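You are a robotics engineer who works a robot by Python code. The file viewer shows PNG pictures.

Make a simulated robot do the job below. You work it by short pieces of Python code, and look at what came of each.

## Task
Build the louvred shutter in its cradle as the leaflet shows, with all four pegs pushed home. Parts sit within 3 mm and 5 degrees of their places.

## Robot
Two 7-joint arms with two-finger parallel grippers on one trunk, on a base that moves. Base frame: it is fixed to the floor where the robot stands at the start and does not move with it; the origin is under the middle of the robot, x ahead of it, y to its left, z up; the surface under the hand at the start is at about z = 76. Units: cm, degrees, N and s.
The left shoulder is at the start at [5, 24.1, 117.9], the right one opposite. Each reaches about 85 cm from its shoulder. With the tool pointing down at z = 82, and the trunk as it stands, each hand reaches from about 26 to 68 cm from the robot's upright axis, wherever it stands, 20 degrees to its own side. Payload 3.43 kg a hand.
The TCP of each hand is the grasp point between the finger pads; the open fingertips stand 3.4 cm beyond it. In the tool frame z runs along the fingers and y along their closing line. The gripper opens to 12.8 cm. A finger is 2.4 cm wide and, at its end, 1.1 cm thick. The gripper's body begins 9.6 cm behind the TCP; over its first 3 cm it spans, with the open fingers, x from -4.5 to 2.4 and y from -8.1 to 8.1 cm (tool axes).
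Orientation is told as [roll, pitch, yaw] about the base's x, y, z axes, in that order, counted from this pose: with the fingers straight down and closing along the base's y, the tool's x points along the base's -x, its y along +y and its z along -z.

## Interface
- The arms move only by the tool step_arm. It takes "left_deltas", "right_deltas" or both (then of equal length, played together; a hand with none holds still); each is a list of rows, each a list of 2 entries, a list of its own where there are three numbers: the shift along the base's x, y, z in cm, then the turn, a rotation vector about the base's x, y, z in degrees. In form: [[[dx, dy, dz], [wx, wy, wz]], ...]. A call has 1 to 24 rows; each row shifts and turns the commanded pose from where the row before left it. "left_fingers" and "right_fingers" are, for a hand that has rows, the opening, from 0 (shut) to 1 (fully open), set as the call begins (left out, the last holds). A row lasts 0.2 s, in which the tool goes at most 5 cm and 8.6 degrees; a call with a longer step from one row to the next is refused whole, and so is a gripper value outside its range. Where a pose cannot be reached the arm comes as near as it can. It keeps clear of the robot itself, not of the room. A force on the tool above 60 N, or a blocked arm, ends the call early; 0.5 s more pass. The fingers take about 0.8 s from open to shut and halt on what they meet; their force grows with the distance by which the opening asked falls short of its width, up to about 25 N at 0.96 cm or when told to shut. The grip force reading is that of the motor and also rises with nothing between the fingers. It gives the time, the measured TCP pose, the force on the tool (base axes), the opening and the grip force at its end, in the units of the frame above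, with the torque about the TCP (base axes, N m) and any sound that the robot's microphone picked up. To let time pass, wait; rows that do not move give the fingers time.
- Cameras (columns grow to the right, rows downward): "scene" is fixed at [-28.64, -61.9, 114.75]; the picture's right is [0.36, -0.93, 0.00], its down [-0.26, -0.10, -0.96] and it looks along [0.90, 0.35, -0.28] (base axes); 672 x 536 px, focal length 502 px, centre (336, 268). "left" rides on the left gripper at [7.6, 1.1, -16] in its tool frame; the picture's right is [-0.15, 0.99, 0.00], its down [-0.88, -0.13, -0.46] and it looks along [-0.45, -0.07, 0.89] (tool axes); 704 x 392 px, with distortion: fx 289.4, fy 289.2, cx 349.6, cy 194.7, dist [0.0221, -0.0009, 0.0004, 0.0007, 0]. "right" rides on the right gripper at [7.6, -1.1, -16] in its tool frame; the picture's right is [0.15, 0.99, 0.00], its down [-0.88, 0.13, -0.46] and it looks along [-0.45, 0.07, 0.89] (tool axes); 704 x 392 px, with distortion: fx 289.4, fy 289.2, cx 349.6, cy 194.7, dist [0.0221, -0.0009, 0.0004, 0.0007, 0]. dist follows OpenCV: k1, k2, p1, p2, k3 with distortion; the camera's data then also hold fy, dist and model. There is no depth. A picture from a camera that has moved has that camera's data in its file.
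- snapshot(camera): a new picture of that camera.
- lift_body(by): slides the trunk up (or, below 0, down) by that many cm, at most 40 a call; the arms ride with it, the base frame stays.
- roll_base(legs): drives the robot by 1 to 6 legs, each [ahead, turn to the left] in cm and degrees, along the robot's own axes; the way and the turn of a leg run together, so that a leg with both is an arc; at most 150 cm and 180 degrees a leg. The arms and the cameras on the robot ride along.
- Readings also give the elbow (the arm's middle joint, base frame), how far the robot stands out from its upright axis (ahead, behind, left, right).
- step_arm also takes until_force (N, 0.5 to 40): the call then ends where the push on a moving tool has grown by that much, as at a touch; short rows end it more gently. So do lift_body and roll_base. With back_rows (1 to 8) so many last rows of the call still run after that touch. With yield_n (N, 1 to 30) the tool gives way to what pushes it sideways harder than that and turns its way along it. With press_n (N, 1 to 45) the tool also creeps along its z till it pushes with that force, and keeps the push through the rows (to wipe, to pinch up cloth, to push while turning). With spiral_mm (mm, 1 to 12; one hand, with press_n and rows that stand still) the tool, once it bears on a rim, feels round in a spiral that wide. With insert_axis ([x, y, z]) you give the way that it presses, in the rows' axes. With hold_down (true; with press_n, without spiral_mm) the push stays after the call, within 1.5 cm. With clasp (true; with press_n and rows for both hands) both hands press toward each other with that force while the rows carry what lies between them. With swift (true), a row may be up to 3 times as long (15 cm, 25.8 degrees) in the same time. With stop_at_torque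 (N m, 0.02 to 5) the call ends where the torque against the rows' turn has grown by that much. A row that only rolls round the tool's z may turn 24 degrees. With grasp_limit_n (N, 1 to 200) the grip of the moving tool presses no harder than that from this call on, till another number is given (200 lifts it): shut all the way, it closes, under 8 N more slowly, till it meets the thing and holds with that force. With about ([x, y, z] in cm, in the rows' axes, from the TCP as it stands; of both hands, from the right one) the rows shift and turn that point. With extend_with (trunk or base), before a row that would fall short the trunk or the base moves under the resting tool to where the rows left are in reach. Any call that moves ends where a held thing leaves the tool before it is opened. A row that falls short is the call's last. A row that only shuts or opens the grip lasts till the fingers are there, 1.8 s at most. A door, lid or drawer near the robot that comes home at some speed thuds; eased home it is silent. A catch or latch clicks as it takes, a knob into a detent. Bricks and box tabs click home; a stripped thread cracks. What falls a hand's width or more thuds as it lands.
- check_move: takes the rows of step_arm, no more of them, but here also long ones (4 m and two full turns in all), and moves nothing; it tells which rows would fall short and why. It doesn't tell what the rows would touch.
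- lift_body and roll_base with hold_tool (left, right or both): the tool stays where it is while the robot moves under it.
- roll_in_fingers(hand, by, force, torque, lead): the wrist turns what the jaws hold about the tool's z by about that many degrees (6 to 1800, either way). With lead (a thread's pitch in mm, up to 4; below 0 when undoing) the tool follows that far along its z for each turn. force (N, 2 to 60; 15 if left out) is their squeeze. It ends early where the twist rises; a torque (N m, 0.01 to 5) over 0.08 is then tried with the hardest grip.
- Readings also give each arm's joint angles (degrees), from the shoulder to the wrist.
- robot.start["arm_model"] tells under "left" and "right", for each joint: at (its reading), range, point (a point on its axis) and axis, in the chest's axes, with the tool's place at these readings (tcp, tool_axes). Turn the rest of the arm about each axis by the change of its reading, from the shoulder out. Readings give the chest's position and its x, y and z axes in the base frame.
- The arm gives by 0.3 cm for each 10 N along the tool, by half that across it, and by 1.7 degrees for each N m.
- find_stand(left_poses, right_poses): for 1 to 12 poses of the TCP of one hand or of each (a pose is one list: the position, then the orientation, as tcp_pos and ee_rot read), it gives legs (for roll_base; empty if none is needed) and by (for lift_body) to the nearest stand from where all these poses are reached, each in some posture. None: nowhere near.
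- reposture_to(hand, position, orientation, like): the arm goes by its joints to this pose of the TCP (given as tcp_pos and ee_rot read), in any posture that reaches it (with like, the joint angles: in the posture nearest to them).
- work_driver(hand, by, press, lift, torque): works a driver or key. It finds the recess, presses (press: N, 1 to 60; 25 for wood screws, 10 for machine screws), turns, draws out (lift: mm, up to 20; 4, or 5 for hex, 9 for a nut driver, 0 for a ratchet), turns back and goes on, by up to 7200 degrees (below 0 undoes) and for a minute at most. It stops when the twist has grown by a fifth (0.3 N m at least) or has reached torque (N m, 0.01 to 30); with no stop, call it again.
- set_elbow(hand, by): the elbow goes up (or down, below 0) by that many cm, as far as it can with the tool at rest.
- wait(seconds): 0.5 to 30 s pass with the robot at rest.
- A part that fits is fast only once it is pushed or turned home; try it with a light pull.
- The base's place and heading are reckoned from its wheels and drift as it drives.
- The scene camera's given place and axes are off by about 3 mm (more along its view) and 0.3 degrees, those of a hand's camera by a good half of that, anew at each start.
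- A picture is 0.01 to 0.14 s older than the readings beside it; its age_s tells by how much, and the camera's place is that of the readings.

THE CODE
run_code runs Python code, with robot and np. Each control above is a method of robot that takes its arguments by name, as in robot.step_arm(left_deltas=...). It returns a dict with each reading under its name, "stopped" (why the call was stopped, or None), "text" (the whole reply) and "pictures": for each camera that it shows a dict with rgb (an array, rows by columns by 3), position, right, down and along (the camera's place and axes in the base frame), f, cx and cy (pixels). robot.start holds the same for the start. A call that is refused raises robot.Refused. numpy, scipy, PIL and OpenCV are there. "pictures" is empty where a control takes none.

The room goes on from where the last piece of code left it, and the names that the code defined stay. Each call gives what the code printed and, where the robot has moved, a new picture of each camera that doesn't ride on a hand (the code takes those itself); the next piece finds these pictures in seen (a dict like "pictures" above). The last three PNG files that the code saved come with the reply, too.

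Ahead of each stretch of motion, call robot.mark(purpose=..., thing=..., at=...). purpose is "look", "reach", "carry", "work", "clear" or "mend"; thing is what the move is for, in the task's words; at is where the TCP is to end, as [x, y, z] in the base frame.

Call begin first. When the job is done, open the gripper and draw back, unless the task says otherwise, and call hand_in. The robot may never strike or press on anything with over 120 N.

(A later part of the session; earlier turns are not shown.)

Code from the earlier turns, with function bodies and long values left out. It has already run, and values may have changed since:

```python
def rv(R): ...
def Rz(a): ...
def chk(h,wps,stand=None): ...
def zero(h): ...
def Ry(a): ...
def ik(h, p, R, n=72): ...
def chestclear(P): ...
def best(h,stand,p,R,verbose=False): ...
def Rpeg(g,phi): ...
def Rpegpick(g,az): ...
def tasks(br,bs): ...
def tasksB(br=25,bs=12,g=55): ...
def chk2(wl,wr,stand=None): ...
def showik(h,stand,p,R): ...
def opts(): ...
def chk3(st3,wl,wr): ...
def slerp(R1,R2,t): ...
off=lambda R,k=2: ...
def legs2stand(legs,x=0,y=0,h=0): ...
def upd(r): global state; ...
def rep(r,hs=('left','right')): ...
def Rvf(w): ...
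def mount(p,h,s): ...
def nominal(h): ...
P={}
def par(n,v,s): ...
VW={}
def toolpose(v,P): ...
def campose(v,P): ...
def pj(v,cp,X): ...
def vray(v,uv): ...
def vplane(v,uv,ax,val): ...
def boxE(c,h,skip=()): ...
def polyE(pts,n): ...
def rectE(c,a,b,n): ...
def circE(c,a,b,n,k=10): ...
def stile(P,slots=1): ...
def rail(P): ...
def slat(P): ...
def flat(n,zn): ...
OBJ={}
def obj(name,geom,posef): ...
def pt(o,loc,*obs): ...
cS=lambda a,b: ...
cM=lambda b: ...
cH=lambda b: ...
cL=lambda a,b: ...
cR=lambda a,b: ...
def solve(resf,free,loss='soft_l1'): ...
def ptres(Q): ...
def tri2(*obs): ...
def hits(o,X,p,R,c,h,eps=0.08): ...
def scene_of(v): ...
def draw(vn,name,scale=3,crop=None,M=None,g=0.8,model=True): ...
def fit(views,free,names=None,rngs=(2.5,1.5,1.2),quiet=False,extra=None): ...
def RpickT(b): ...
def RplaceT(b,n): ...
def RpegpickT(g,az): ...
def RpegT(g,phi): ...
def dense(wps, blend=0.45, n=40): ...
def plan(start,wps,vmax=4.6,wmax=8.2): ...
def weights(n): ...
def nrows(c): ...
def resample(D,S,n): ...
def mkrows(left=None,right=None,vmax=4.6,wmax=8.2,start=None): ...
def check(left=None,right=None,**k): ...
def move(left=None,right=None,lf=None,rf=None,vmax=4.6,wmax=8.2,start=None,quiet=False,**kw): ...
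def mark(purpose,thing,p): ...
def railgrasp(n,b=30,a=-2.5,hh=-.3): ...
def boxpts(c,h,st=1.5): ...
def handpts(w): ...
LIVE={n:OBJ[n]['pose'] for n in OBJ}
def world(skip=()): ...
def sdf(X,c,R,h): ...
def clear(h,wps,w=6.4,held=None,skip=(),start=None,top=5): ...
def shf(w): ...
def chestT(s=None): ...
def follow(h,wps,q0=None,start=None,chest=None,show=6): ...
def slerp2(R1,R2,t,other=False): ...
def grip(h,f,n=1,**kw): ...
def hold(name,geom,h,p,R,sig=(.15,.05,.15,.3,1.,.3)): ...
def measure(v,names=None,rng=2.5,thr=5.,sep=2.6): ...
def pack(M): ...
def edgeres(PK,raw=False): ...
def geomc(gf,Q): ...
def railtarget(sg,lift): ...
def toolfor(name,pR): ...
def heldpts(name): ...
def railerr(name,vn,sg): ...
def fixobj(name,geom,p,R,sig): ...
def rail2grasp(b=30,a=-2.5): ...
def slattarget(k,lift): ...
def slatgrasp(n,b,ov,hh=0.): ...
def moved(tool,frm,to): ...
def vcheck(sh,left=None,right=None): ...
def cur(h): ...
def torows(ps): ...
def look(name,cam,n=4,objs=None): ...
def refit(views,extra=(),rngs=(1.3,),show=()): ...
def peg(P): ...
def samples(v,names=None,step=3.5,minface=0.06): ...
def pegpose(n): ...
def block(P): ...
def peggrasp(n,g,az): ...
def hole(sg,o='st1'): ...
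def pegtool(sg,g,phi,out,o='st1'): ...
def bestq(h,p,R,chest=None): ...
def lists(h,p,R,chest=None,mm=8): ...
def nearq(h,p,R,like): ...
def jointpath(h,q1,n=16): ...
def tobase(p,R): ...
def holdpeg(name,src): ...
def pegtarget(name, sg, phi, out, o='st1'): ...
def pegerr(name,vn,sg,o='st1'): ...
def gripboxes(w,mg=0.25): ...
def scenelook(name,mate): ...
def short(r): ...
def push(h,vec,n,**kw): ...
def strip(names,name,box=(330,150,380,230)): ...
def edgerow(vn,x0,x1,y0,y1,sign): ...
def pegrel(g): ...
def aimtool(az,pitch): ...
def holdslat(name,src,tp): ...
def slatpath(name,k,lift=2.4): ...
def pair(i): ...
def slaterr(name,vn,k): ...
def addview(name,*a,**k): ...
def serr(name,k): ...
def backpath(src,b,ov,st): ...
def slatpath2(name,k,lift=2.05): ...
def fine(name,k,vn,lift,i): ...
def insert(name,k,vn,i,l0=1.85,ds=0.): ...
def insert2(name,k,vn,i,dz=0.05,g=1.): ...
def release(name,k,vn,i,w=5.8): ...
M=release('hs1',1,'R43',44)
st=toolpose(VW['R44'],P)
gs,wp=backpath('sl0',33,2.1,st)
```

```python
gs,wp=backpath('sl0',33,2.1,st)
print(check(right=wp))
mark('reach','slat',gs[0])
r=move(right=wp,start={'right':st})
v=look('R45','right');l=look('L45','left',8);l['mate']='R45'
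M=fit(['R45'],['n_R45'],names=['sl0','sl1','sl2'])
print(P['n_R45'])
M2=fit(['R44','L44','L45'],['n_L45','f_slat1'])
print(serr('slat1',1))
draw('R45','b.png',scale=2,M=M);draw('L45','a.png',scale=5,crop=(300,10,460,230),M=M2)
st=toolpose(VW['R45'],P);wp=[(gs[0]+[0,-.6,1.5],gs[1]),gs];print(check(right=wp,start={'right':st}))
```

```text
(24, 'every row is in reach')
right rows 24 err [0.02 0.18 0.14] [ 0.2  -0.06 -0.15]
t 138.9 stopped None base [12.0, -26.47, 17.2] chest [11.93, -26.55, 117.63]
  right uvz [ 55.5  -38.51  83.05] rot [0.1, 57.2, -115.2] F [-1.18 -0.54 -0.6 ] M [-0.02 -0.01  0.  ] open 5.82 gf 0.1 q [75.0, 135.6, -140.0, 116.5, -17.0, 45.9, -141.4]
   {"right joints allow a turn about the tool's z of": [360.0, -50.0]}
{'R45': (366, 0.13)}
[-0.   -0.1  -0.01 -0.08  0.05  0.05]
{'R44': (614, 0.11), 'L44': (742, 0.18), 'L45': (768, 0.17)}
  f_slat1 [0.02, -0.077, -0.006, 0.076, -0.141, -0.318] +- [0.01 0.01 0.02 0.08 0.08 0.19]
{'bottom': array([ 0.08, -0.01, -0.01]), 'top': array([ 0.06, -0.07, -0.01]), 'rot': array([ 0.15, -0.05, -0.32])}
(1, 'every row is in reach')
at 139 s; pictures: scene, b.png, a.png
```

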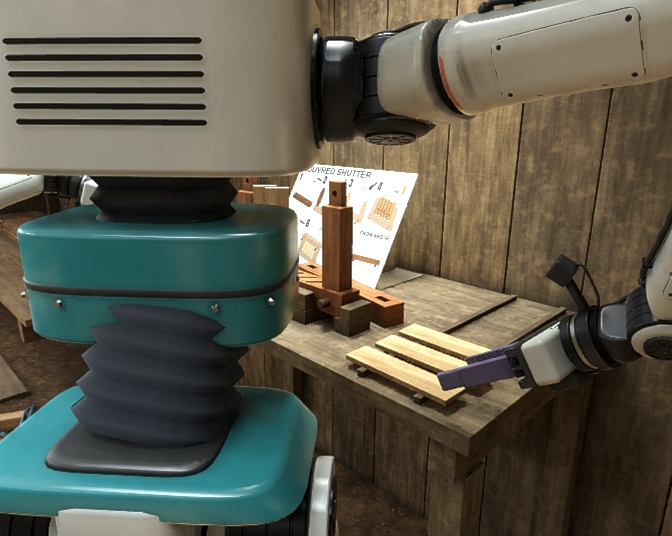

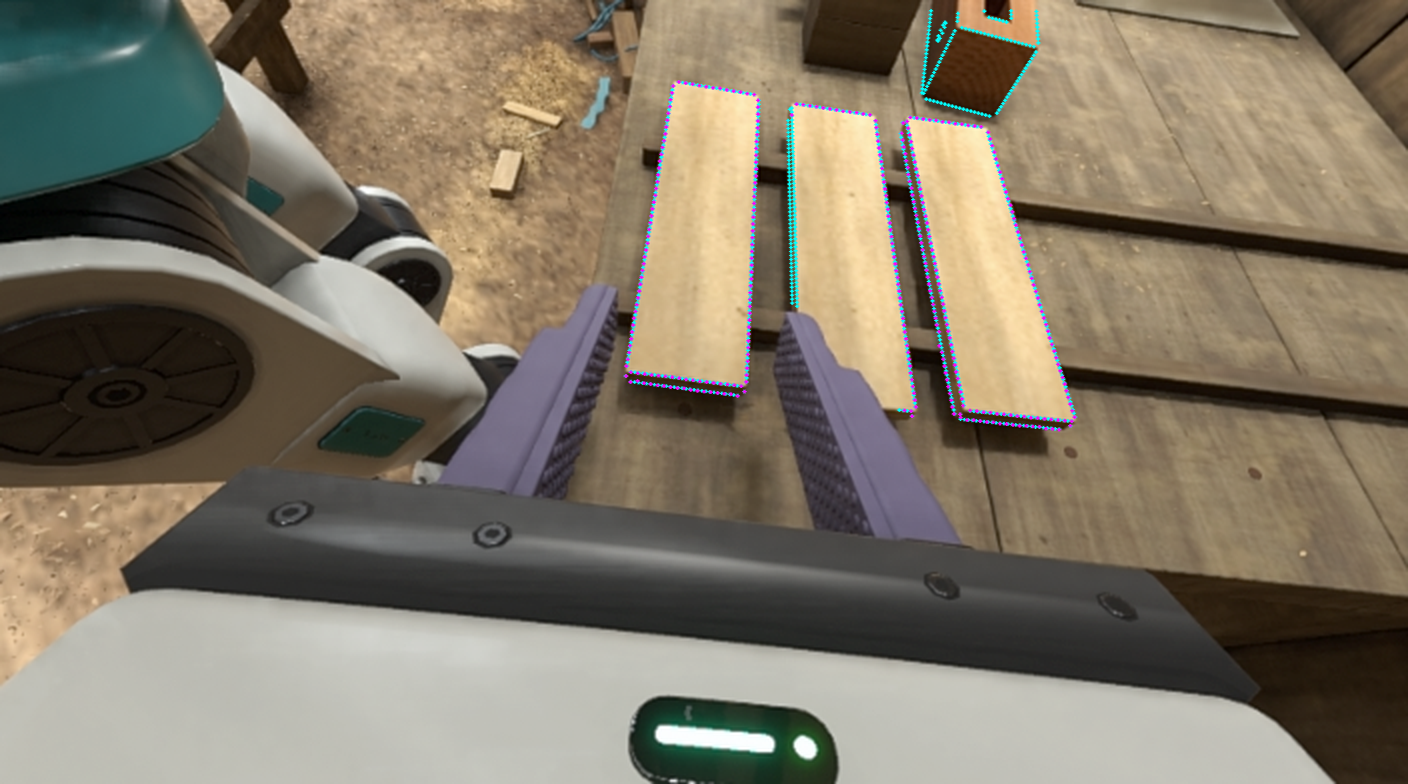

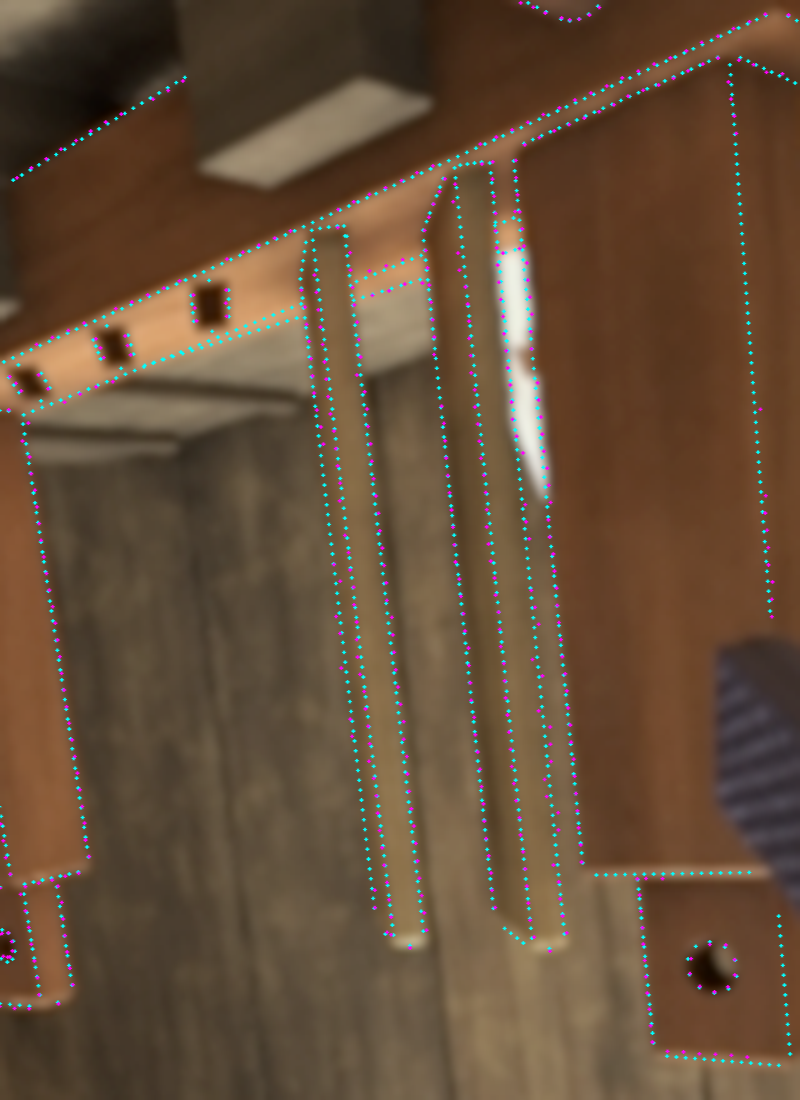

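```python
def pick(src,b,ov,vn,i,name,others):
    st=toolpose(VW[vn],P);gs=slatgrasp(src,b,ov,-.05);wp=[(gs[0]+[0,-.6,1.5],gs[1]),gs]
    r=move(right=wp,start={'right':st},vmax=2.)
    v=look('R%d'%i,'right');M=fit([v['name']],['n_'+v['name']],names=others+[src]);tp=toolpose(v,P)
    d=tp[0]-gs[0];print(d,rv(tp[1]@gs[1].T))
    if r['stopped'] or np.abs(d).max()>.4: draw(v['name'],'b.png',scale=2,M=M);return False
    grip('right',0);holdslat(name,src,tp)
    v=look('R%d'%(i+1),'right');M=fit([v['name']],['n_'+v['name'],'h_'+name],names=others+[name]);draw(v['name'],'b.png',scale=2,M=M);return True
ok=pick('sl0',33,2.1,'R45',46,'hs0',['sl1','sl2'])
if ok:
    wp=slatpath2('hs0',0,2.2)
    print(clear('right',wp,w=4.9,held=heldpts('hs0'),skip=('hs0',),top=10))
    print(check(right=wp))
```

```text
right rows 3 err [-0.05 -0.11 -0.06] [ 0.2  -0.    0.13]
t 139.9 stopped None base [11.99, -26.47, 17.2] chest [12.17, -26.62, 117.85]
  right uvz [ 55.42 -36.8   79.35] rot [0.0, 57.2, -115.0] F [ 0.21 -0.23  0.  ] M [ 0.   -0.03  0.01] open 5.82 gf 0.2 q [94.6, 144.3, -146.2, 113.5, -40.7, 48.8, -123.9]
   {"right joints allow a turn about the tool's z of": [300.0, -50.0]}
{'R46': (510, 0.14)}
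[-0.06 -0.03 -0.07] [0.16 0.   0.13]
t 141.1 stopped None base [11.99, -26.47, 17.2] chest [12.14, -26.62, 117.85]
  right uvz [ 55.48 -36.66  79.28] rot [0.4, 56.7, -114.7] F [-0.86  0.93  0.  ] M [-0.05  0.01  0.04] open 4.93 gf 25.5 q [94.1, 144.1, -146.1, 114.1, -40.9, 48.0, -123.9]
   {"right joints allow a turn about the tool's z of": [300.0, -50.0]}
{'R47': (513, 0.15)}
  h_hs0 [-0.002, 0.02, 0.003, 0.151, 0.392, 0.014] +- [0.02 0.01 0.04 0.15 0.1  0.2 ]
[(-0.09, ('held', 'run2'), 0.0), (-0.07, ('held', 'run1'), 0.0), (0.4, ('fing', 'table'), 0.0), (0.54, ('held', 'st1.0'), 1.0), (0.62, ('held', 'railR.0'), 0.4), (1.1, ('fing', 'sl1.0'), 0.0), (1.11, ('held', 'table'), 0.0), (1.56, ('fing', 'run1'), 0.0), (1.6, ('fing', 'slat1.0'), 1.0), (1.93, ('held', 'sl1.0'), 0.02)]
(24, 'every row is in reach')
at 141 s; pictures: scene, b.png
```

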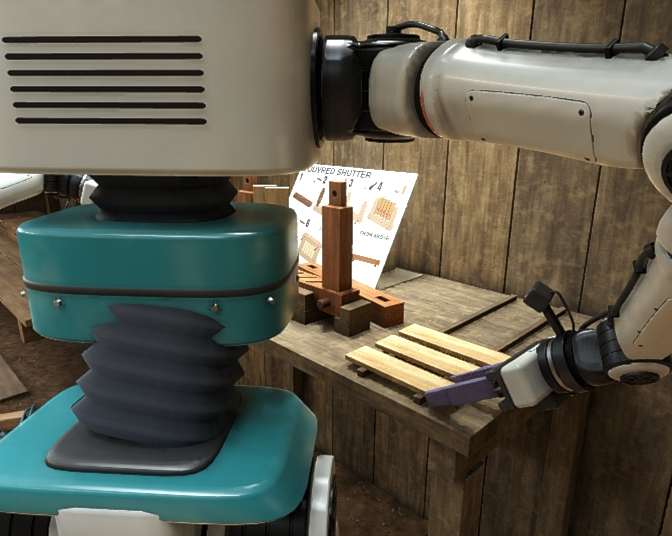

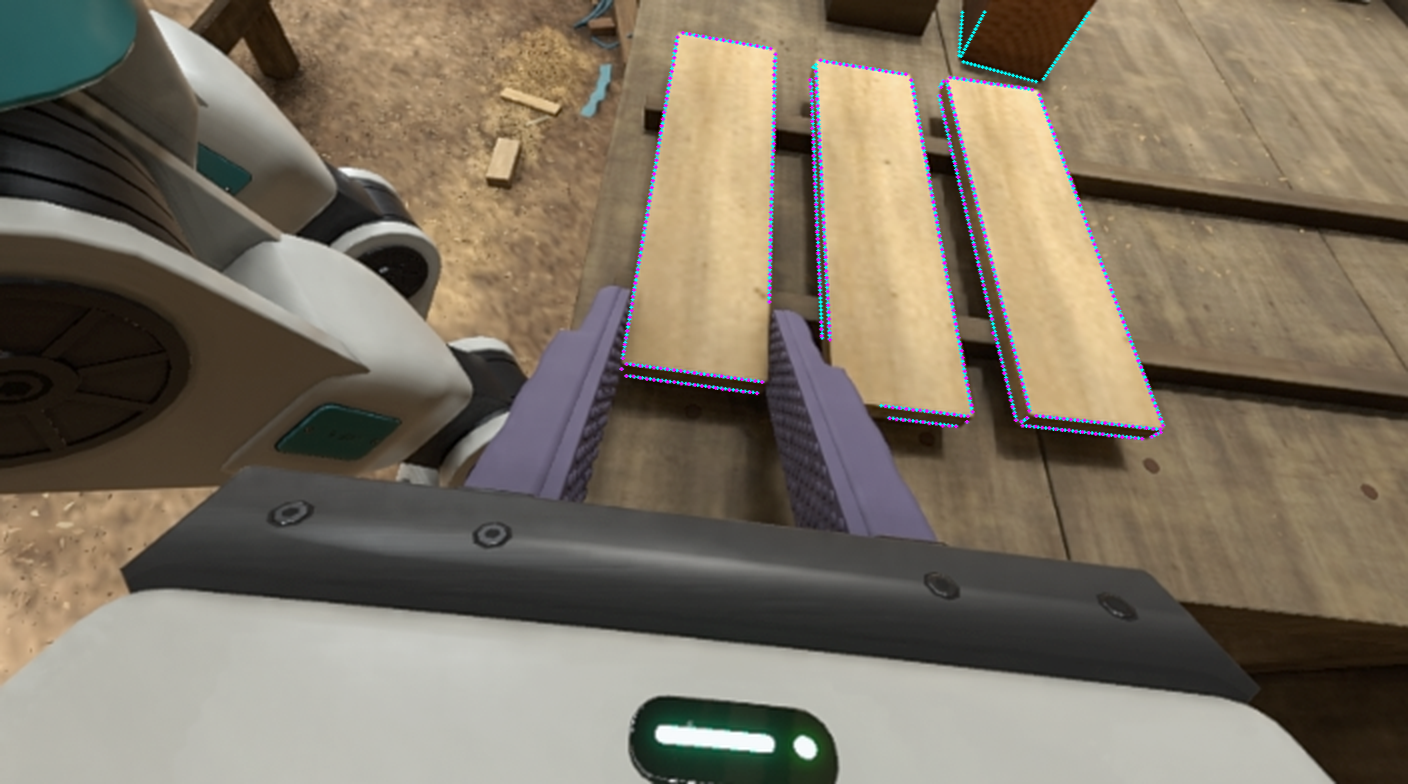

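```python
def slatpath3(name,k,lift=2.2,mid=(80,-26,98.),f=.4,w2=None):
    hov=toolfor(name,slattarget(k,lift));p0,R0_=cur('right');s=np.array([.707,-.707,0])
    return [(p0+[1,0,8],R0_),(np.array(mid),slerp(R0_,hov[1],f)),(np.array(w2 or [75,max(hov[0][1]-8,-1),107.]),hov[1]),(hov[0]+3*s+[0,0,1.8],hov[1]),(hov[0]+[0,0,.7],hov[1],.5),hov]
for mid,f in [((80,-26,98.),.4),((80,-26,100.),.55),((78,-28,100.),.6),((82,-24,100.),.6)]:
    wp=slatpath3('hs0',0,mid=mid,f=f)
    print(mid,[c for c in clear('right',wp,w=4.9,held=heldpts('hs0'),skip=('hs0',),top=16) if c[2]>.05],check(right=wp))
```

```text
(80, -26, 98.0) [(0.54, ('held', 'st1.0'), 1.0), (1.6, ('fing', 'slat1.0'), 1.0), (2.09, ('held', 'slat1.0'), 0.95), (3.22, ('held', 'st2.0'), 0.63), (3.27, ('held', 'railR.0'), 0.53), (3.57, ('held', 'cr4'), 0.51), (3.66, ('held', 'cr2'), 1.0), (3.84, ('held', 'cr1'), 1.0), (4.46, ('fing', 'slat2.0'), 1.0)] (24, 'every row is in reach')
(80, -26, 100.0) [(0.54, ('held', 'st1.0'), 1.0), (1.6, ('fing', 'slat1.0'), 1.0), (2.09, ('held', 'slat1.0'), 0.95), (3.03, ('held', 'st2.0'), 0.63), (3.66, ('held', 'cr2'), 1.0), (3.84, ('held', 'cr1'), 1.0), (4.46, ('fing', 'slat2.0'), 1.0), (4.55, ('held', 'railR.0'), 0.65), (4.86, ('held', 'cr4'), 0.58)] (24, 'every row is in reach')
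(78, -28, 100.0) [(0.54, ('held', 'st1.0'), 1.0), (1.6, ('fing', 'slat1.0'), 1.0), (2.09, ('held', 'slat1.0'), 0.95), (2.86, ('held', 'st2.0'), 0.68), (3.66, ('held', 'cr2'), 1.0), (3.84, ('held', 'cr1'), 1.0), (4.32, ('held', 'railR.0'), 0.7), (4.46, ('fing', 'slat2.0'), 1.0), (4.58, ('held', 'cr4'), 0.64)] (24, 'every row is in reach')
(82, -24, 100.0) [(0.54, ('held', 'st1.0'), 1.0), (1.6, ('fing', 'slat1.0'), 1.0), (2.09, ('held', 'slat1.0'), 0.95), (2.46, ('held', 'st2.0'), 0.61), (3.66, ('held', 'cr2'), 1.0), (3.84, ('held', 'cr1'), 1.0), (4.46, ('fing', 'slat2.0'), 1.0), (4.64, ('held', 'cr4'), 0.48), (5.19, ('held', 'slat2.0'), 1.0)] (24, 'every row is in reach')
at 141 s; pictures: scene
```

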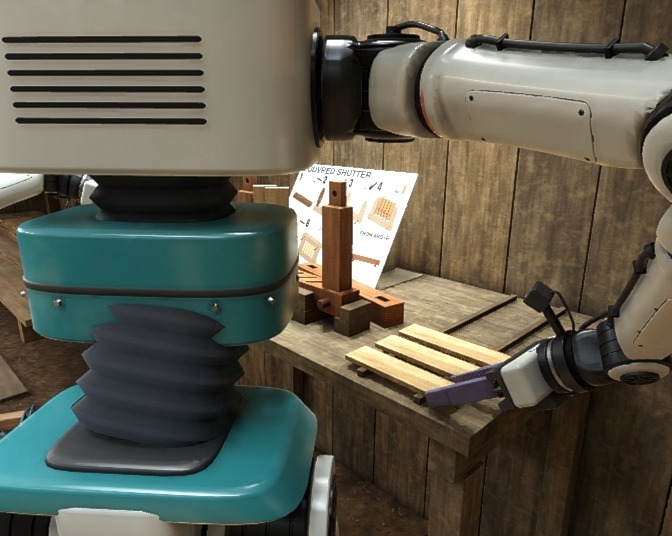

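```python
mark('carry','slat',toolfor('hs0',slattarget(0,0))[0])
wp=slatpath3('hs0',0,2.2,mid=(80,-26,100.),f=.55)
r=move(right=wp,start={'right':toolpose(VW['R47'],P)})
vs=pair(48)
M=fit(vs,['n_R48','n_L48','h_hs0'])
print(slaterr('hs0','R48',0))
draw('L48','a.png',scale=5,crop=(280,10,440,230),M=M);draw('R48','b.png',scale=5,crop=(270,0,450,230),M=M)
```

```text
right rows 24 err [ 0.08 -0.17  0.09] [ 0.08 -0.02 -0.06]
t 146.3 stopped None base [12.0, -26.47, 17.2] chest [11.91, -26.63, 117.41]
  right uvz [ 63.38   9.36 104.32] rot [0.2, -33.3, 20.9] F [-0.08  0.18 -0.8 ] M [0.01 0.   0.01] open 4.93 gf 24.8 q [89.4, 26.7, -76.7, 113.3, -118.6, 96.5, -102.0]
   {"right joints allow a turn about the tool's z of": [290.0, -80.0]}
{'R48': (652, 0.15), 'L48': (791, 0.19)}
  h_hs0 [0.042, 0.001, -0.086, 0.074, 0.176, -0.037] +- [0.01 0.02 0.02 0.16 0.07 0.19]
{'bottom': array([ 0.16, -0.03,  2.34]), 'top': array([ 0.18, -0.1 ,  2.34]), 'rot': array([0.19, 0.08, 0.02])}
at 146 s; pictures: scene, a.png, b.png
```

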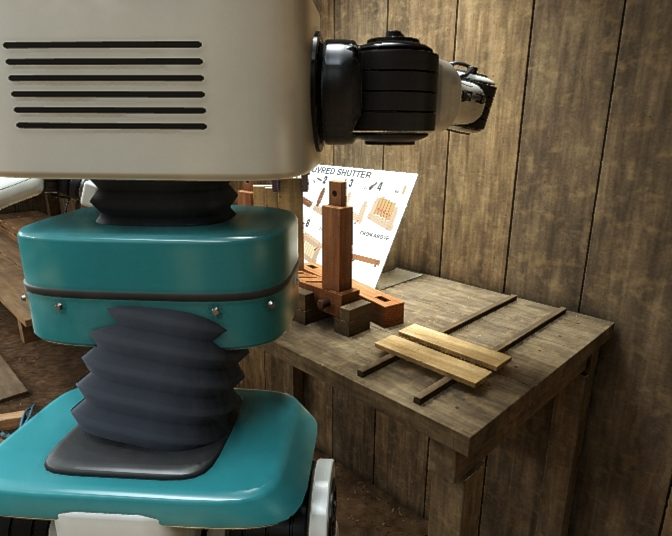

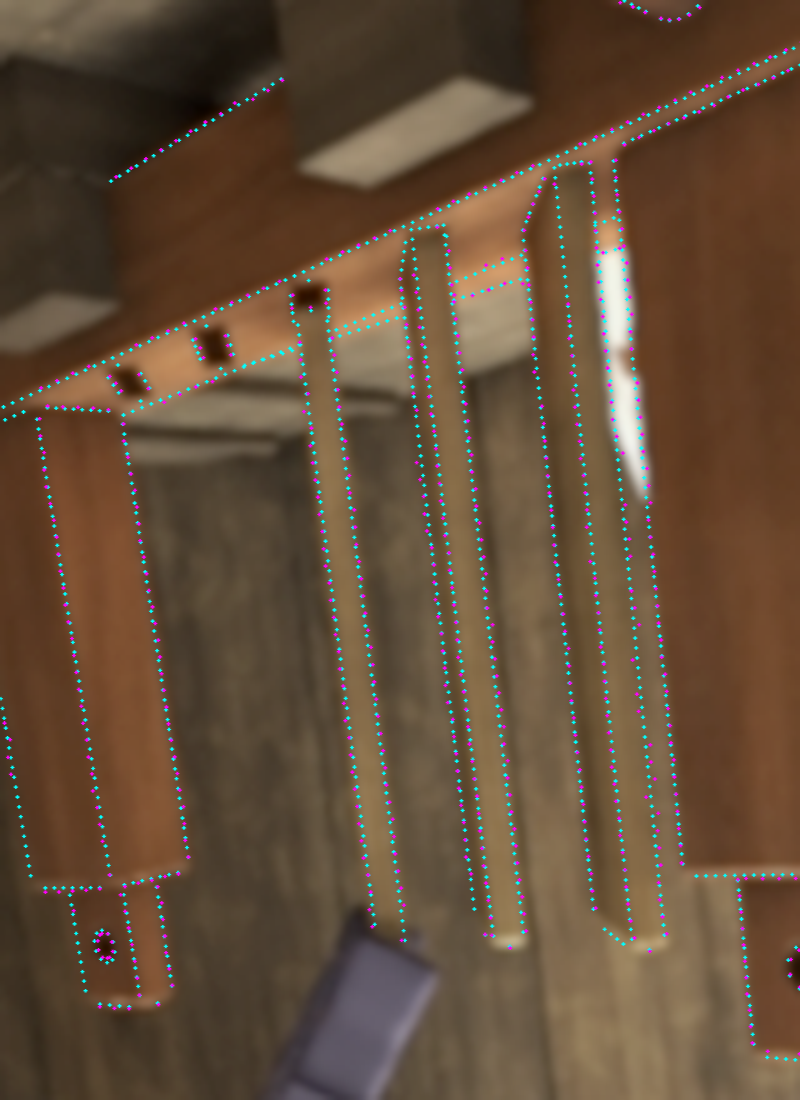

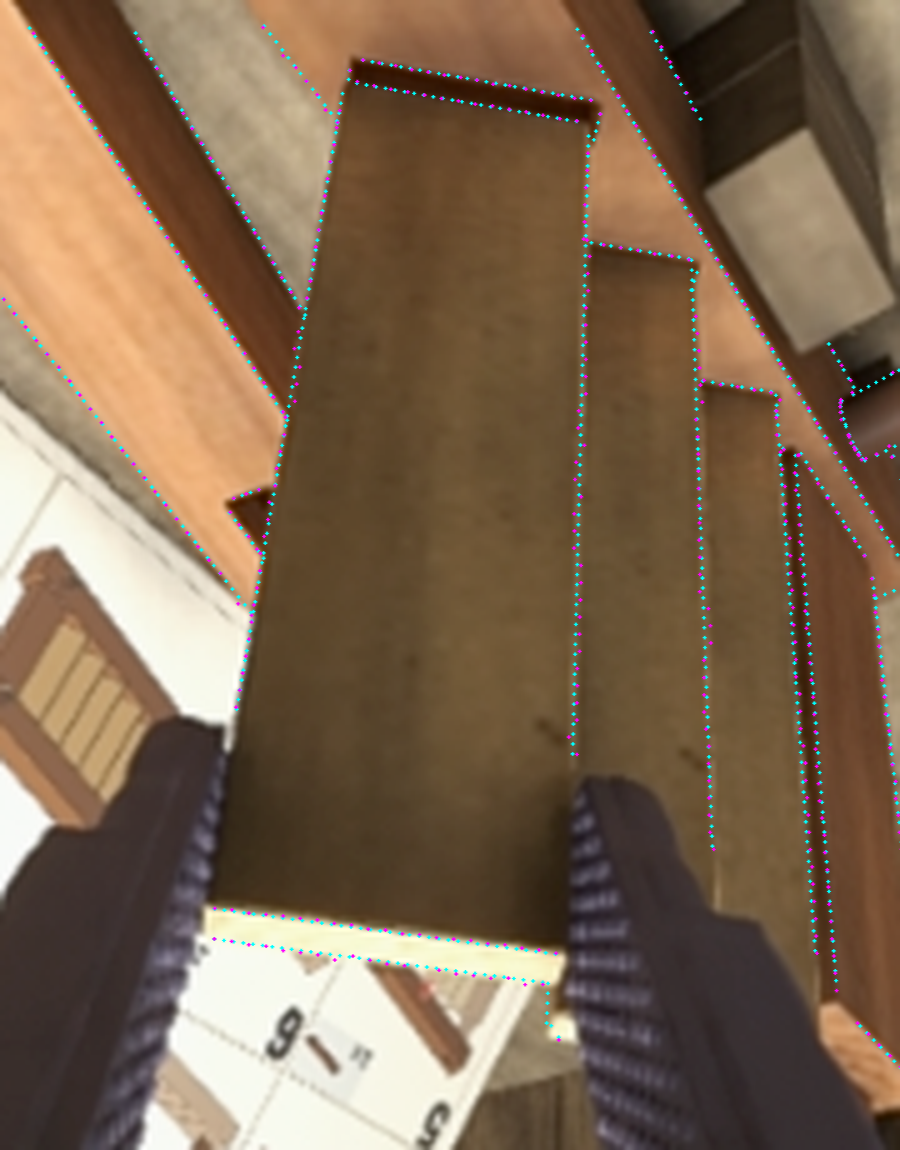

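```python
M=insert2('hs0',0,'R48',49,-0.2,0.9)
draw('R49','b.png',scale=5,crop=(270,0,450,230),M=M)
```

```text
right rows 11 err [ 0.07 -0.12  0.18] [0.05 0.06 0.17]
t 148.9 stopped stopped in row 11 (right hand): the force on the tool changed by as much as was asked; the commanded pose now lies on the row's line, as far along as the tool got base [12.0, -26.47, 17.2] chest [11.9, -26.63, 117.41]
  right uvz [ 63.4    9.41 101.86] rot [0.3, -33.2, 21.0] F [-0.8  -0.91  1.1 ] M [-0.01 -0.02 -0.02] open 4.93 gf 24.5 q [87.2, 27.0, -78.8, 113.9, -121.5, 94.6, -101.1]
   {"right joints allow a turn about the tool's z of": [290.0, -80.0], 'stopped in row 11 (right hand)': "the force on the tool changed by as much as was asked; the commanded pose now lies on the row's line, as far along as the tool got"}
{'R49': (722, 0.18), 'L49': (786, 0.19)}
  h_hs0 [0.04, -0.012, -0.09, -0.001, 0.169, -0.023] +- [0.01 0.02 0.03 0.18 0.16 0.22]
{'bottom': array([ 0.04,  0.02, -0.04]), 'top': array([ 0.11, -0.05, -0.04]), 'rot': array([0.19, 0.2 , 0.14])}
at 149 s; pictures: scene, b.png
```

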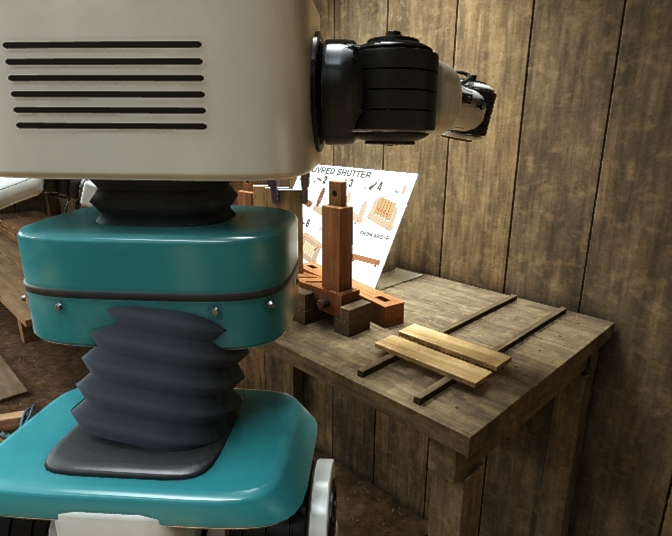

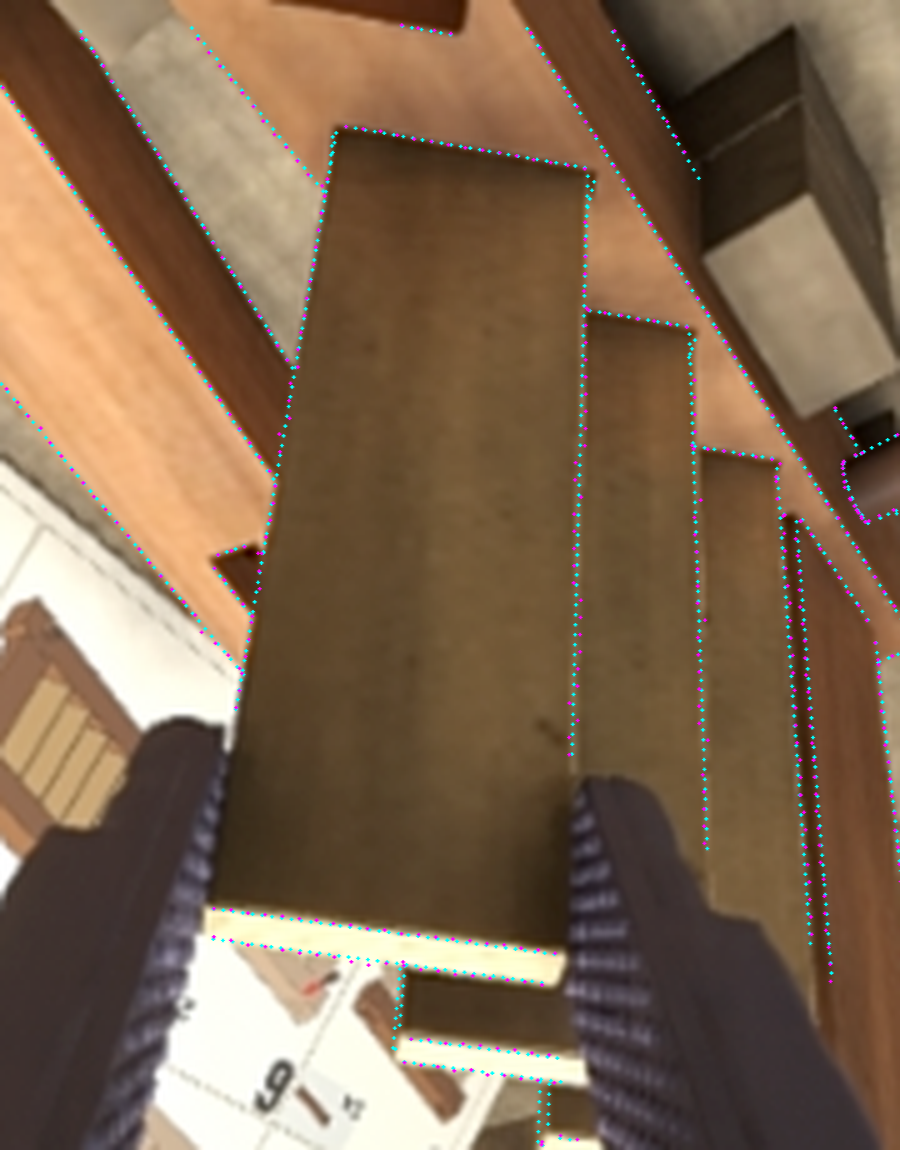

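```python
M=release('hs0',0,'R49',50)
draw('L50','a.png',scale=5,crop=(280,10,440,230),M=M)
st=toolpose(VW['R50'],P)
for src,k,bs,ov in (('sl1',-1,(18,22,26),2.0),('sl2',-2,(3,5,8,12),1.4)):
  for b in bs:
    gs,wp=backpath(src,b,ov,st)
    pl=moved(gs,OBJ[src]['pose'](P),slattarget(k,0))
    print(src,b,pl[0],check(right=wp+[gs])[1][:120],check(right=[(st[0]+[0,0,4],st[1]),pl])[1][:100])
    print('   ',clear('right',[(pl[0]+[0,0,4],pl[1])],w=5.7,start=pl,top=4),clear('right',[(gs[0]+[0,0,4],gs[1])],w=5.7,start=gs,top=4))
```

```text
[(1.35, ('fing', 'slat1.0'), 0.08), (4.35, ('fing', 'slat2.0'), 0.42), (4.63, ('body', 'railR.1'), 0.0)]
t 149.8 stopped None base [11.99, -26.47, 17.2] chest [11.9, -26.63, 117.41]
  right uvz [ 63.41   9.4  101.85] rot [0.3, -33.2, 21.0] F [ 1.06  0.81 -0.9 ] M [ 0.02 -0.01  0.02] open 5.81 gf 0.0 q [87.2, 27.0, -78.8, 114.0, -121.5, 94.6, -101.1]
   {"right joints allow a turn about the tool's z of": [290.0, -80.0]}
{'R50': (736, 0.17), 'L50': (770, 0.19)}
  f_slat0 [-0.015, -0.085, 0.004, 0.449, -0.335, -0.249] +- [0.02 0.02 0.02 0.13 0.12 0.44]
{'bottom': array([0.04, 0.02, 0.  ]), 'top': array([ 0.06, -0.16,  0.  ]), 'rot': array([ 0.55,  0.08, -0.25])}
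sl1 18 [ 63.86   5.9  102.49] every row is in reach every row is in reach
    [(1.22, ('fing', 'slat0.0'), 0.42), (2.62, ('fing', 'railR.1'), 0.0), (3.23, ('fing', 'railR.0'), 0.0), (4.27, ('fing', 'slat1.0'), 0.08)] [(0.39, ('fing', 'sl1.0'), 0.33), (0.41, ('fing', 'table'), 0.0), (0.65, ('fing', 'sl2.0'), 0.0), (2.15, ('fing', 'run1'), 0.0)]
sl1 22 [ 63.71   5.74 102.4 ] every row is in reach every row is in reach
    [(1.25, ('fing', 'slat0.0'), 0.42), (2.27, ('fing', 'railR.1'), 0.0), (3.15, ('fing', 'railR.0'), 0.0), (4.3, ('fing', 'slat1.0'), 0.42)] [(0.39, ('fing', 'sl1.0'), 0.33), (0.44, ('fing', 'table'), 0.0), (0.65, ('fing', 'sl2.0'), 0.0), (2.14, ('fing', 'run1'), 0.0)]
sl1 26 [ 63.56   5.58 102.31] every row is in reach every row is in reach
    [(1.28, ('fing', 'slat0.0'), 0.33), (1.95, ('fing', 'railR.1'), 0.0), (3.05, ('fing', 'railR.0'), 0.0), (4.33, ('fing', 'slat1.0'), 0.33)] [(0.39, ('fing', 'sl1.0'), 0.33), (0.47, ('fing', 'table'), 0.0), (0.65, ('fing', 'sl2.0'), 0.0), (2.09, ('fing', 'run1'), 0.0)]
sl2 3 [ 64.5    2.32 103.25] every row is in reach every row is in reach
    [(0.26, ('fing', 'railR.0'), 0.0), (0.69, ('fing', 'railR.1'), 0.0), (4.12, ('fing', 'slat0.0'), 0.33), (7.58, ('fing', 'slat1.0'), 0.33)] [(0.36, ('fing', 'table'), 0.0), (0.39, ('fing', 'sl2.0'), 0.42), (0.66, ('fing', 'sl1.0'), 0.42), (2.29, ('fing', 'run1'), 0.0)]
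sl2 5 [ 64.42   2.24 103.24] every row is in reach every row is in reach
    [(0.21, ('fing', 'railR.0'), 0.0), (0.54, ('fing', 'railR.1'), 0.0), (4.12, ('fing', 'slat0.0'), 0.25), (7.58, ('fing', 'slat1.0'), 0.0)] [(0.36, ('fing', 'table'), 0.0), (0.39, ('fing', 'sl2.0'), 0.42), (0.66, ('fing', 'sl1.0'), 0.42), (2.29, ('fing', 'run1'), 0.0)]
sl2 8 [ 64.3    2.11 103.22] every row is in reach every row is in reach
    [(0.15, ('fing', 'railR.0'), 0.0), (0.32, ('fing', 'railR.1'), 0.0), (4.13, ('fing', 'slat0.0'), 0.33), (7.59, ('fing', 'slat1.0'), 0.33)] [(0.37, ('fing', 'table'), 0.0), (0.39, ('fing', 'sl2.0'), 0.42), (0.66, ('fing', 'sl1.0'), 0.42), (2.31, ('fing', 'run1'), 0.0)]
sl2 12 [ 64.13   1.95 103.18] every row is in reach every row is in reach
    [(0.07, ('fing', 'railR.0'), 0.0), (0.09, ('fing', 'railR.1'), 0.0), (4.14, ('fing', 'slat0.0'), 0.25), (7.6, ('fing', 'slat1.0'), 0.0)] [(0.38, ('fing', 'table'), 0.0), (0.39, ('fing', 'sl2.0'), 0.42), (0.66, ('fing', 'sl1.0'), 0.25), (2.3, ('fing', 'run1'), 0.0)]
at 150 s; pictures: scene, a.png
```

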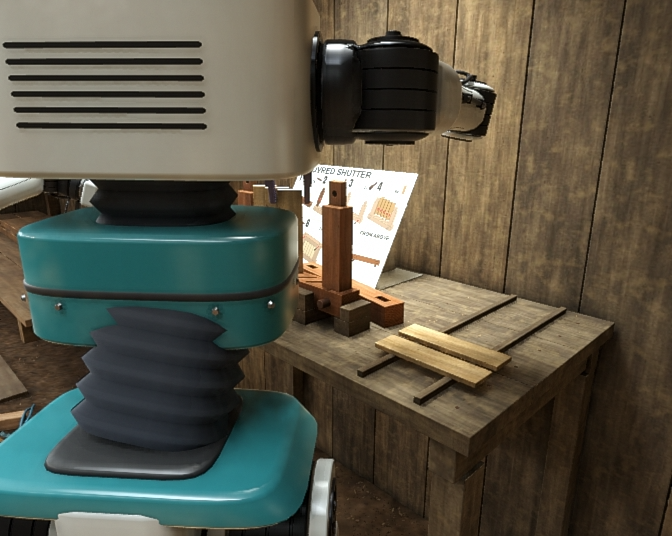

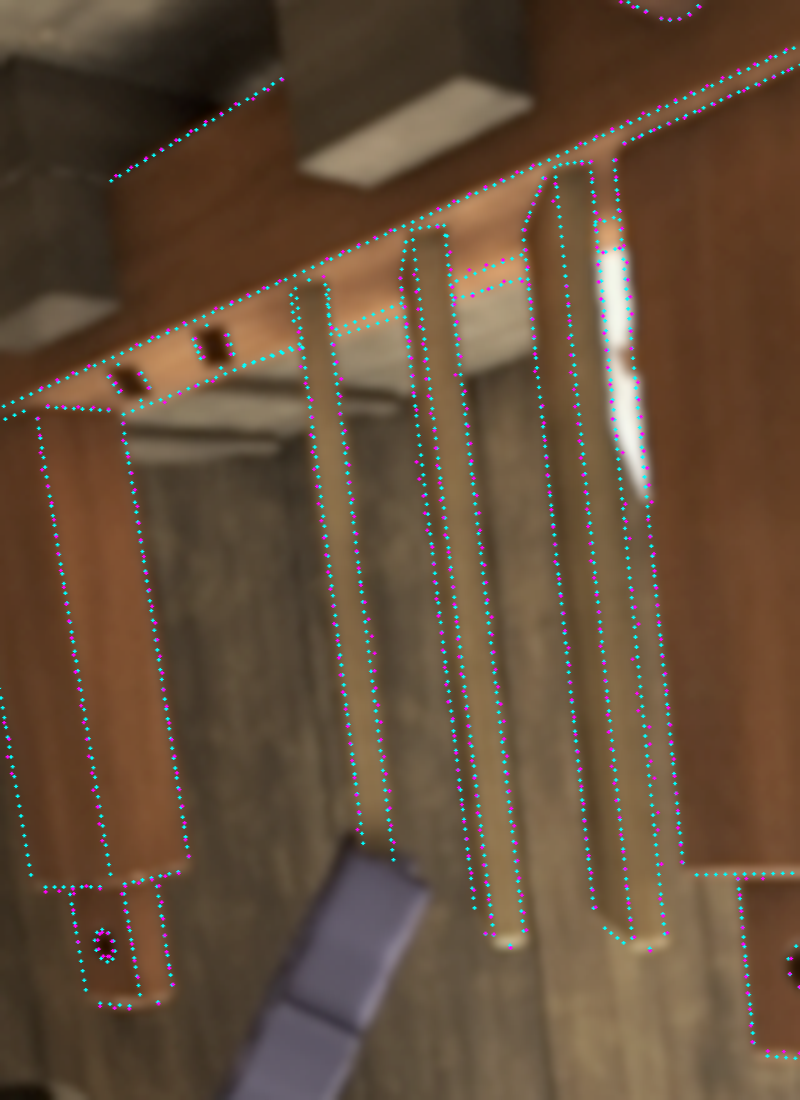

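```python
gs,wp=backpath('sl1',23,2.0,st)
print(clear('right',wp,w=5.8,start=st,top=6),check(right=wp+[gs]))
mark('reach','slat',gs[0])
r=move(right=wp,start={'right':st})
v=look('R51','right');l=look('L51','left',8);l['mate']='R51'
M=fit(['R51'],['n_R51'],names=['sl1','sl2','st2'])
print(P['n_R51'])
M2=fit(['R50','L50','L51'],['n_L51','f_slat0','f_slat1','f_slat2'])
print(serr('slat0',0))
draw('R51','b.png',scale=2,M=M);draw('L51','a.png',scale=5,crop=(280,10,440,230),M=M2)
```

```text
[(0.21, ('fing', 'slat0.0'), 0.05), (1.36, ('fing', 'slat1.0'), 0.02), (2.05, ('fing', 'sl1.0'), 1.0), (2.21, ('fing', 'sl2.0'), 1.0), (3.95, ('fing', 'table'), 1.0), (4.35, ('fing', 'slat2.0'), 0.02)] (25, 'every row is in reach')
right rows 24 err [ 0.21 -0.14  0.06] [ 0.1   0.31 -0.02]
t 155.0 stopped None base [12.0, -26.46, 17.2] chest [11.98, -26.55, 117.2]
  right uvz [ 62.86 -39.47  82.44] rot [-0.8, 67.1, -114.9] F [-0.09 -0.04 -0.7 ] M [0.03 0.01 0.01] open 5.81 gf 0.1 q [75.9, 117.8, -142.5, 98.3, 5.6, 61.0, -152.8]
   {"right joints allow a turn about the tool's z of": [350.0, -50.0]}
{'R51': (247, 0.14)}
[-0.12  0.01  0.06  0.01 -0.02  0.11]
{'R50': (741, 0.17), 'L50': (770, 0.19), 'L51': (793, 0.17)}
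  f_slat0 [-0.007, -0.085, -0.023, 0.232, -0.159, -0.55] +- [0.01 0.02 0.01 0.1  0.09 0.42]
  f_slat1 [0.006, -0.069, -0.001, 0.428, 0.266, -0.677] +- [0.01 0.01 0.01 0.15 0.17 0.21]
  f_slat2 [0.002, -0.009, -0.003, 0.313, 0.203, -0.778] +- [0.01 0.01 0.01 0.1  0.12 0.19]
{'bottom': array([ 0.05, -0.02, -0.02]), 'top': array([ 0.06, -0.11, -0.02]), 'rot': array([ 0.28,  0.05, -0.55])}
at 155 s; pictures: scene, b.png, a.png
```

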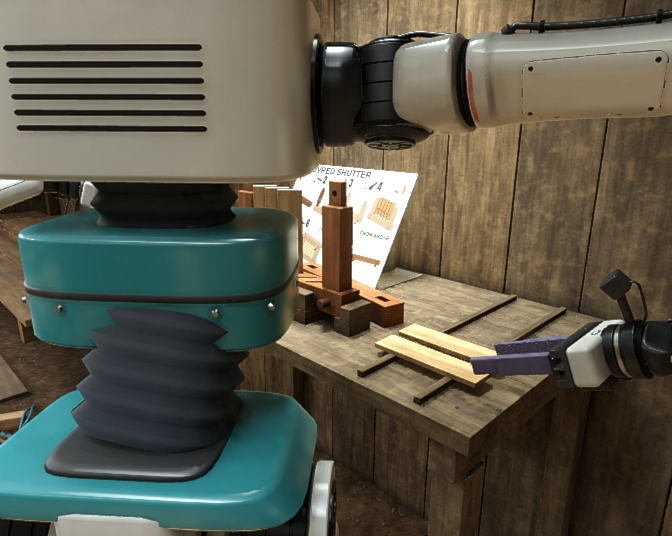

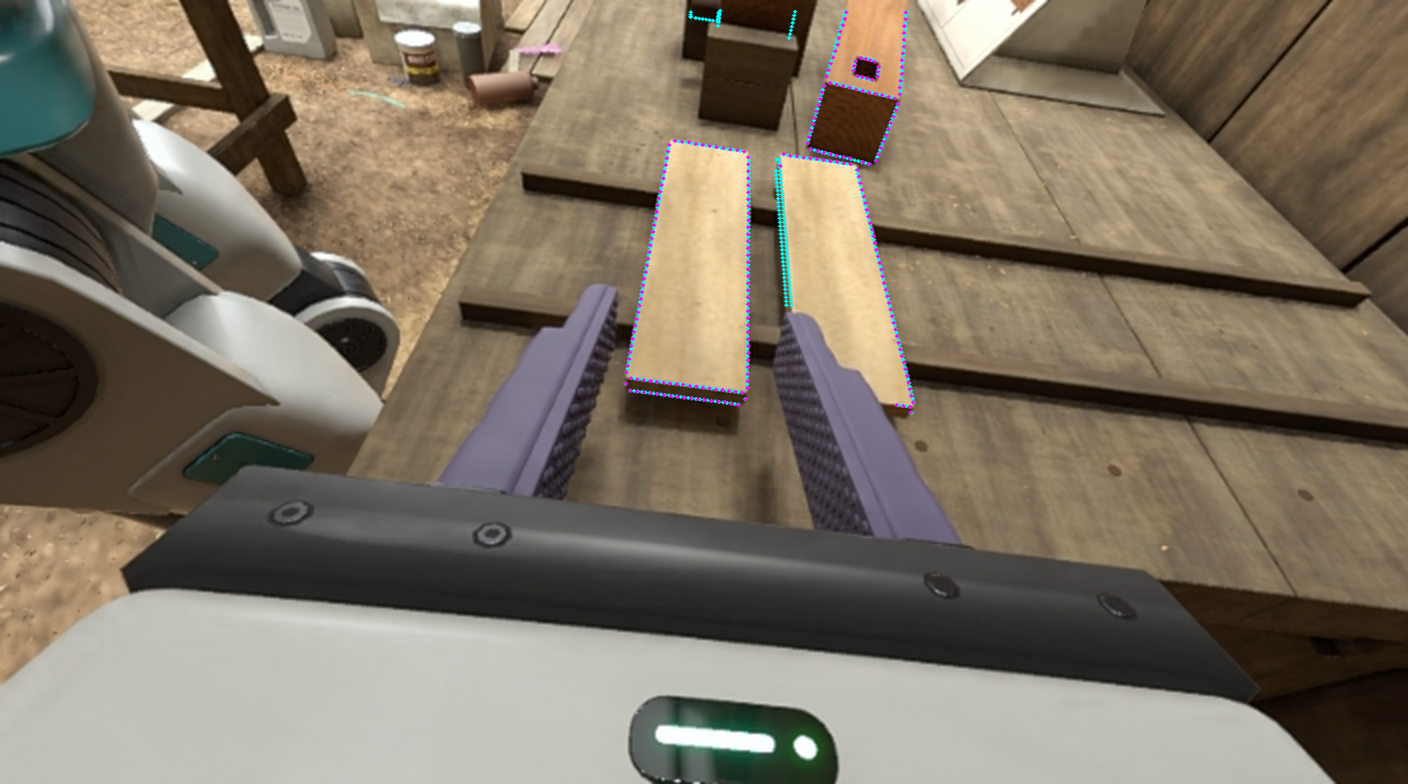

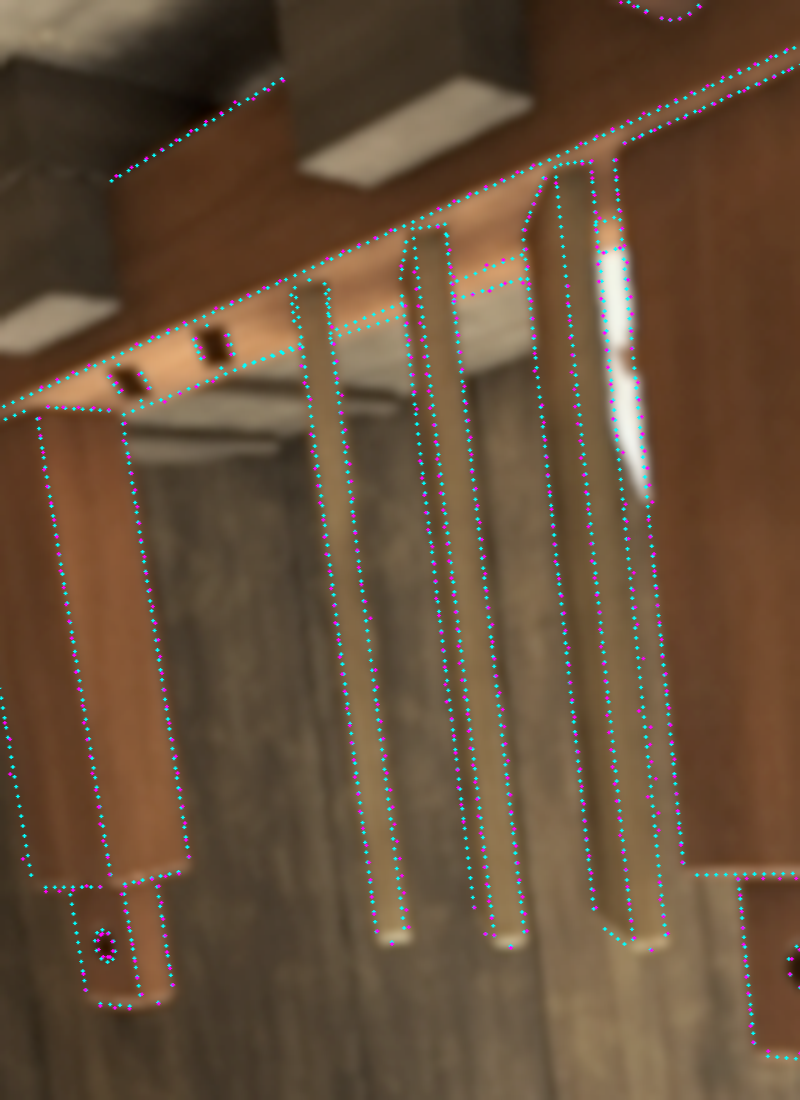

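```python
ok=pick('sl1',23,2.0,'R51',52,'hsm1',['sl2','st2'])
if ok:
  for mid,f,w2 in [((80,-26,100.),.55,None),((80,-26,100.),.55,[75,-4,107.]),((80,-26,100.),.55,[76,-2,107.])]:
    wp=slatpath3('hsm1',-1,mid=mid,f=f,w2=w2)
    print(mid,[c for c in clear('right',wp,w=4.9,held=heldpts('hsm1'),skip=('hsm1',),top=16) if c[2]>.05],check(right=wp))
```

```text
right rows 3 err [-0.09  0.07  0.04] [-0.2  -0.04  0.05]
t 156.1 stopped None base [11.99, -26.46, 17.2] chest [11.98, -26.57, 117.44]
  right uvz [ 62.56 -37.26  78.92] rot [0.1, 66.8, -114.0] F [ 0.03  0.67 -0.2 ] M [ 0.    0.   -0.03] open 5.81 gf 0.1 q [66.5, 101.7, -147.9, 96.1, 28.1, 61.1, -172.1]
   {"right joints allow a turn about the tool's z of": [350.0, 0.0]}
{'R52': (313, 0.17)}
[-0.07  0.07  0.1 ] [-0.31 -0.09  0.13]
t 157.8 stopped None base [11.99, -26.47, 17.2] chest [11.99, -26.58, 117.44]
  right uvz [ 62.52 -37.3   78.9 ] rot [-0.2, 66.7, -114.2] F [-0.55 -0.25  0.1 ] M [0.04 0.02 0.  ] open 4.92 gf 25.2 q [66.2, 101.5, -147.8, 96.0, 28.3, 61.3, -172.3]
   {"right joints allow a turn about the tool's z of": [350.0, 0.0]}
{'R53': (311, 0.13)}
  h_hsm1 [0.067, 0.038, 0.031, -0.366, -0.031, 0.048] +- [0.02 0.01 0.04 0.12 0.08 0.21]
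(80, -26, 100.0) [(0.54, ('held', 'st1.0'), 1.0), (1.5, ('fing', 'slat0.0'), 1.0), (2.01, ('held', 'cr2'), 1.0), (2.02, ('held', 'slat0.0'), 0.95), (2.82, ('held', 'cr0'), 1.0), (2.94, ('held', 'st2.0'), 0.65), (3.01, ('fing', 'railR.1'), 0.95), (3.68, ('held', 'railR.0'), 0.95), (3.97, ('fing', 'railR.0'), 1.0)] (24, 'every row is in reach')
(80, -26, 100.0) [(0.54, ('held', 'st1.0'), 1.0), (1.5, ('fing', 'slat0.0'), 1.0), (2.01, ('held', 'cr2'), 1.0), (2.05, ('held', 'slat0.0'), 1.0), (2.82, ('held', 'cr0'), 1.0), (2.98, ('fing', 'railR.1'), 0.95), (3.06, ('held', 'st2.0'), 0.67), (3.52, ('held', 'railR.0'), 0.93), (3.97, ('fing', 'railR.0'), 0.95)] (24, 'every row is in reach')
(80, -26, 100.0) [(0.54, ('held', 'st1.0'), 1.0), (1.5, ('fing', 'slat0.0'), 1.0), (2.01, ('held', 'cr2'), 1.0), (2.03, ('held', 'slat0.0'), 0.95), (2.82, ('held', 'cr0'), 1.0), (2.96, ('held', 'st2.0'), 0.65), (3.01, ('fing', 'railR.1'), 0.95), (3.67, ('held', 'railR.0'), 0.95), (3.97, ('fing', 'railR.0'), 1.0)] (24, 'every row is in reach')
at 158 s; pictures: scene, b.png
```

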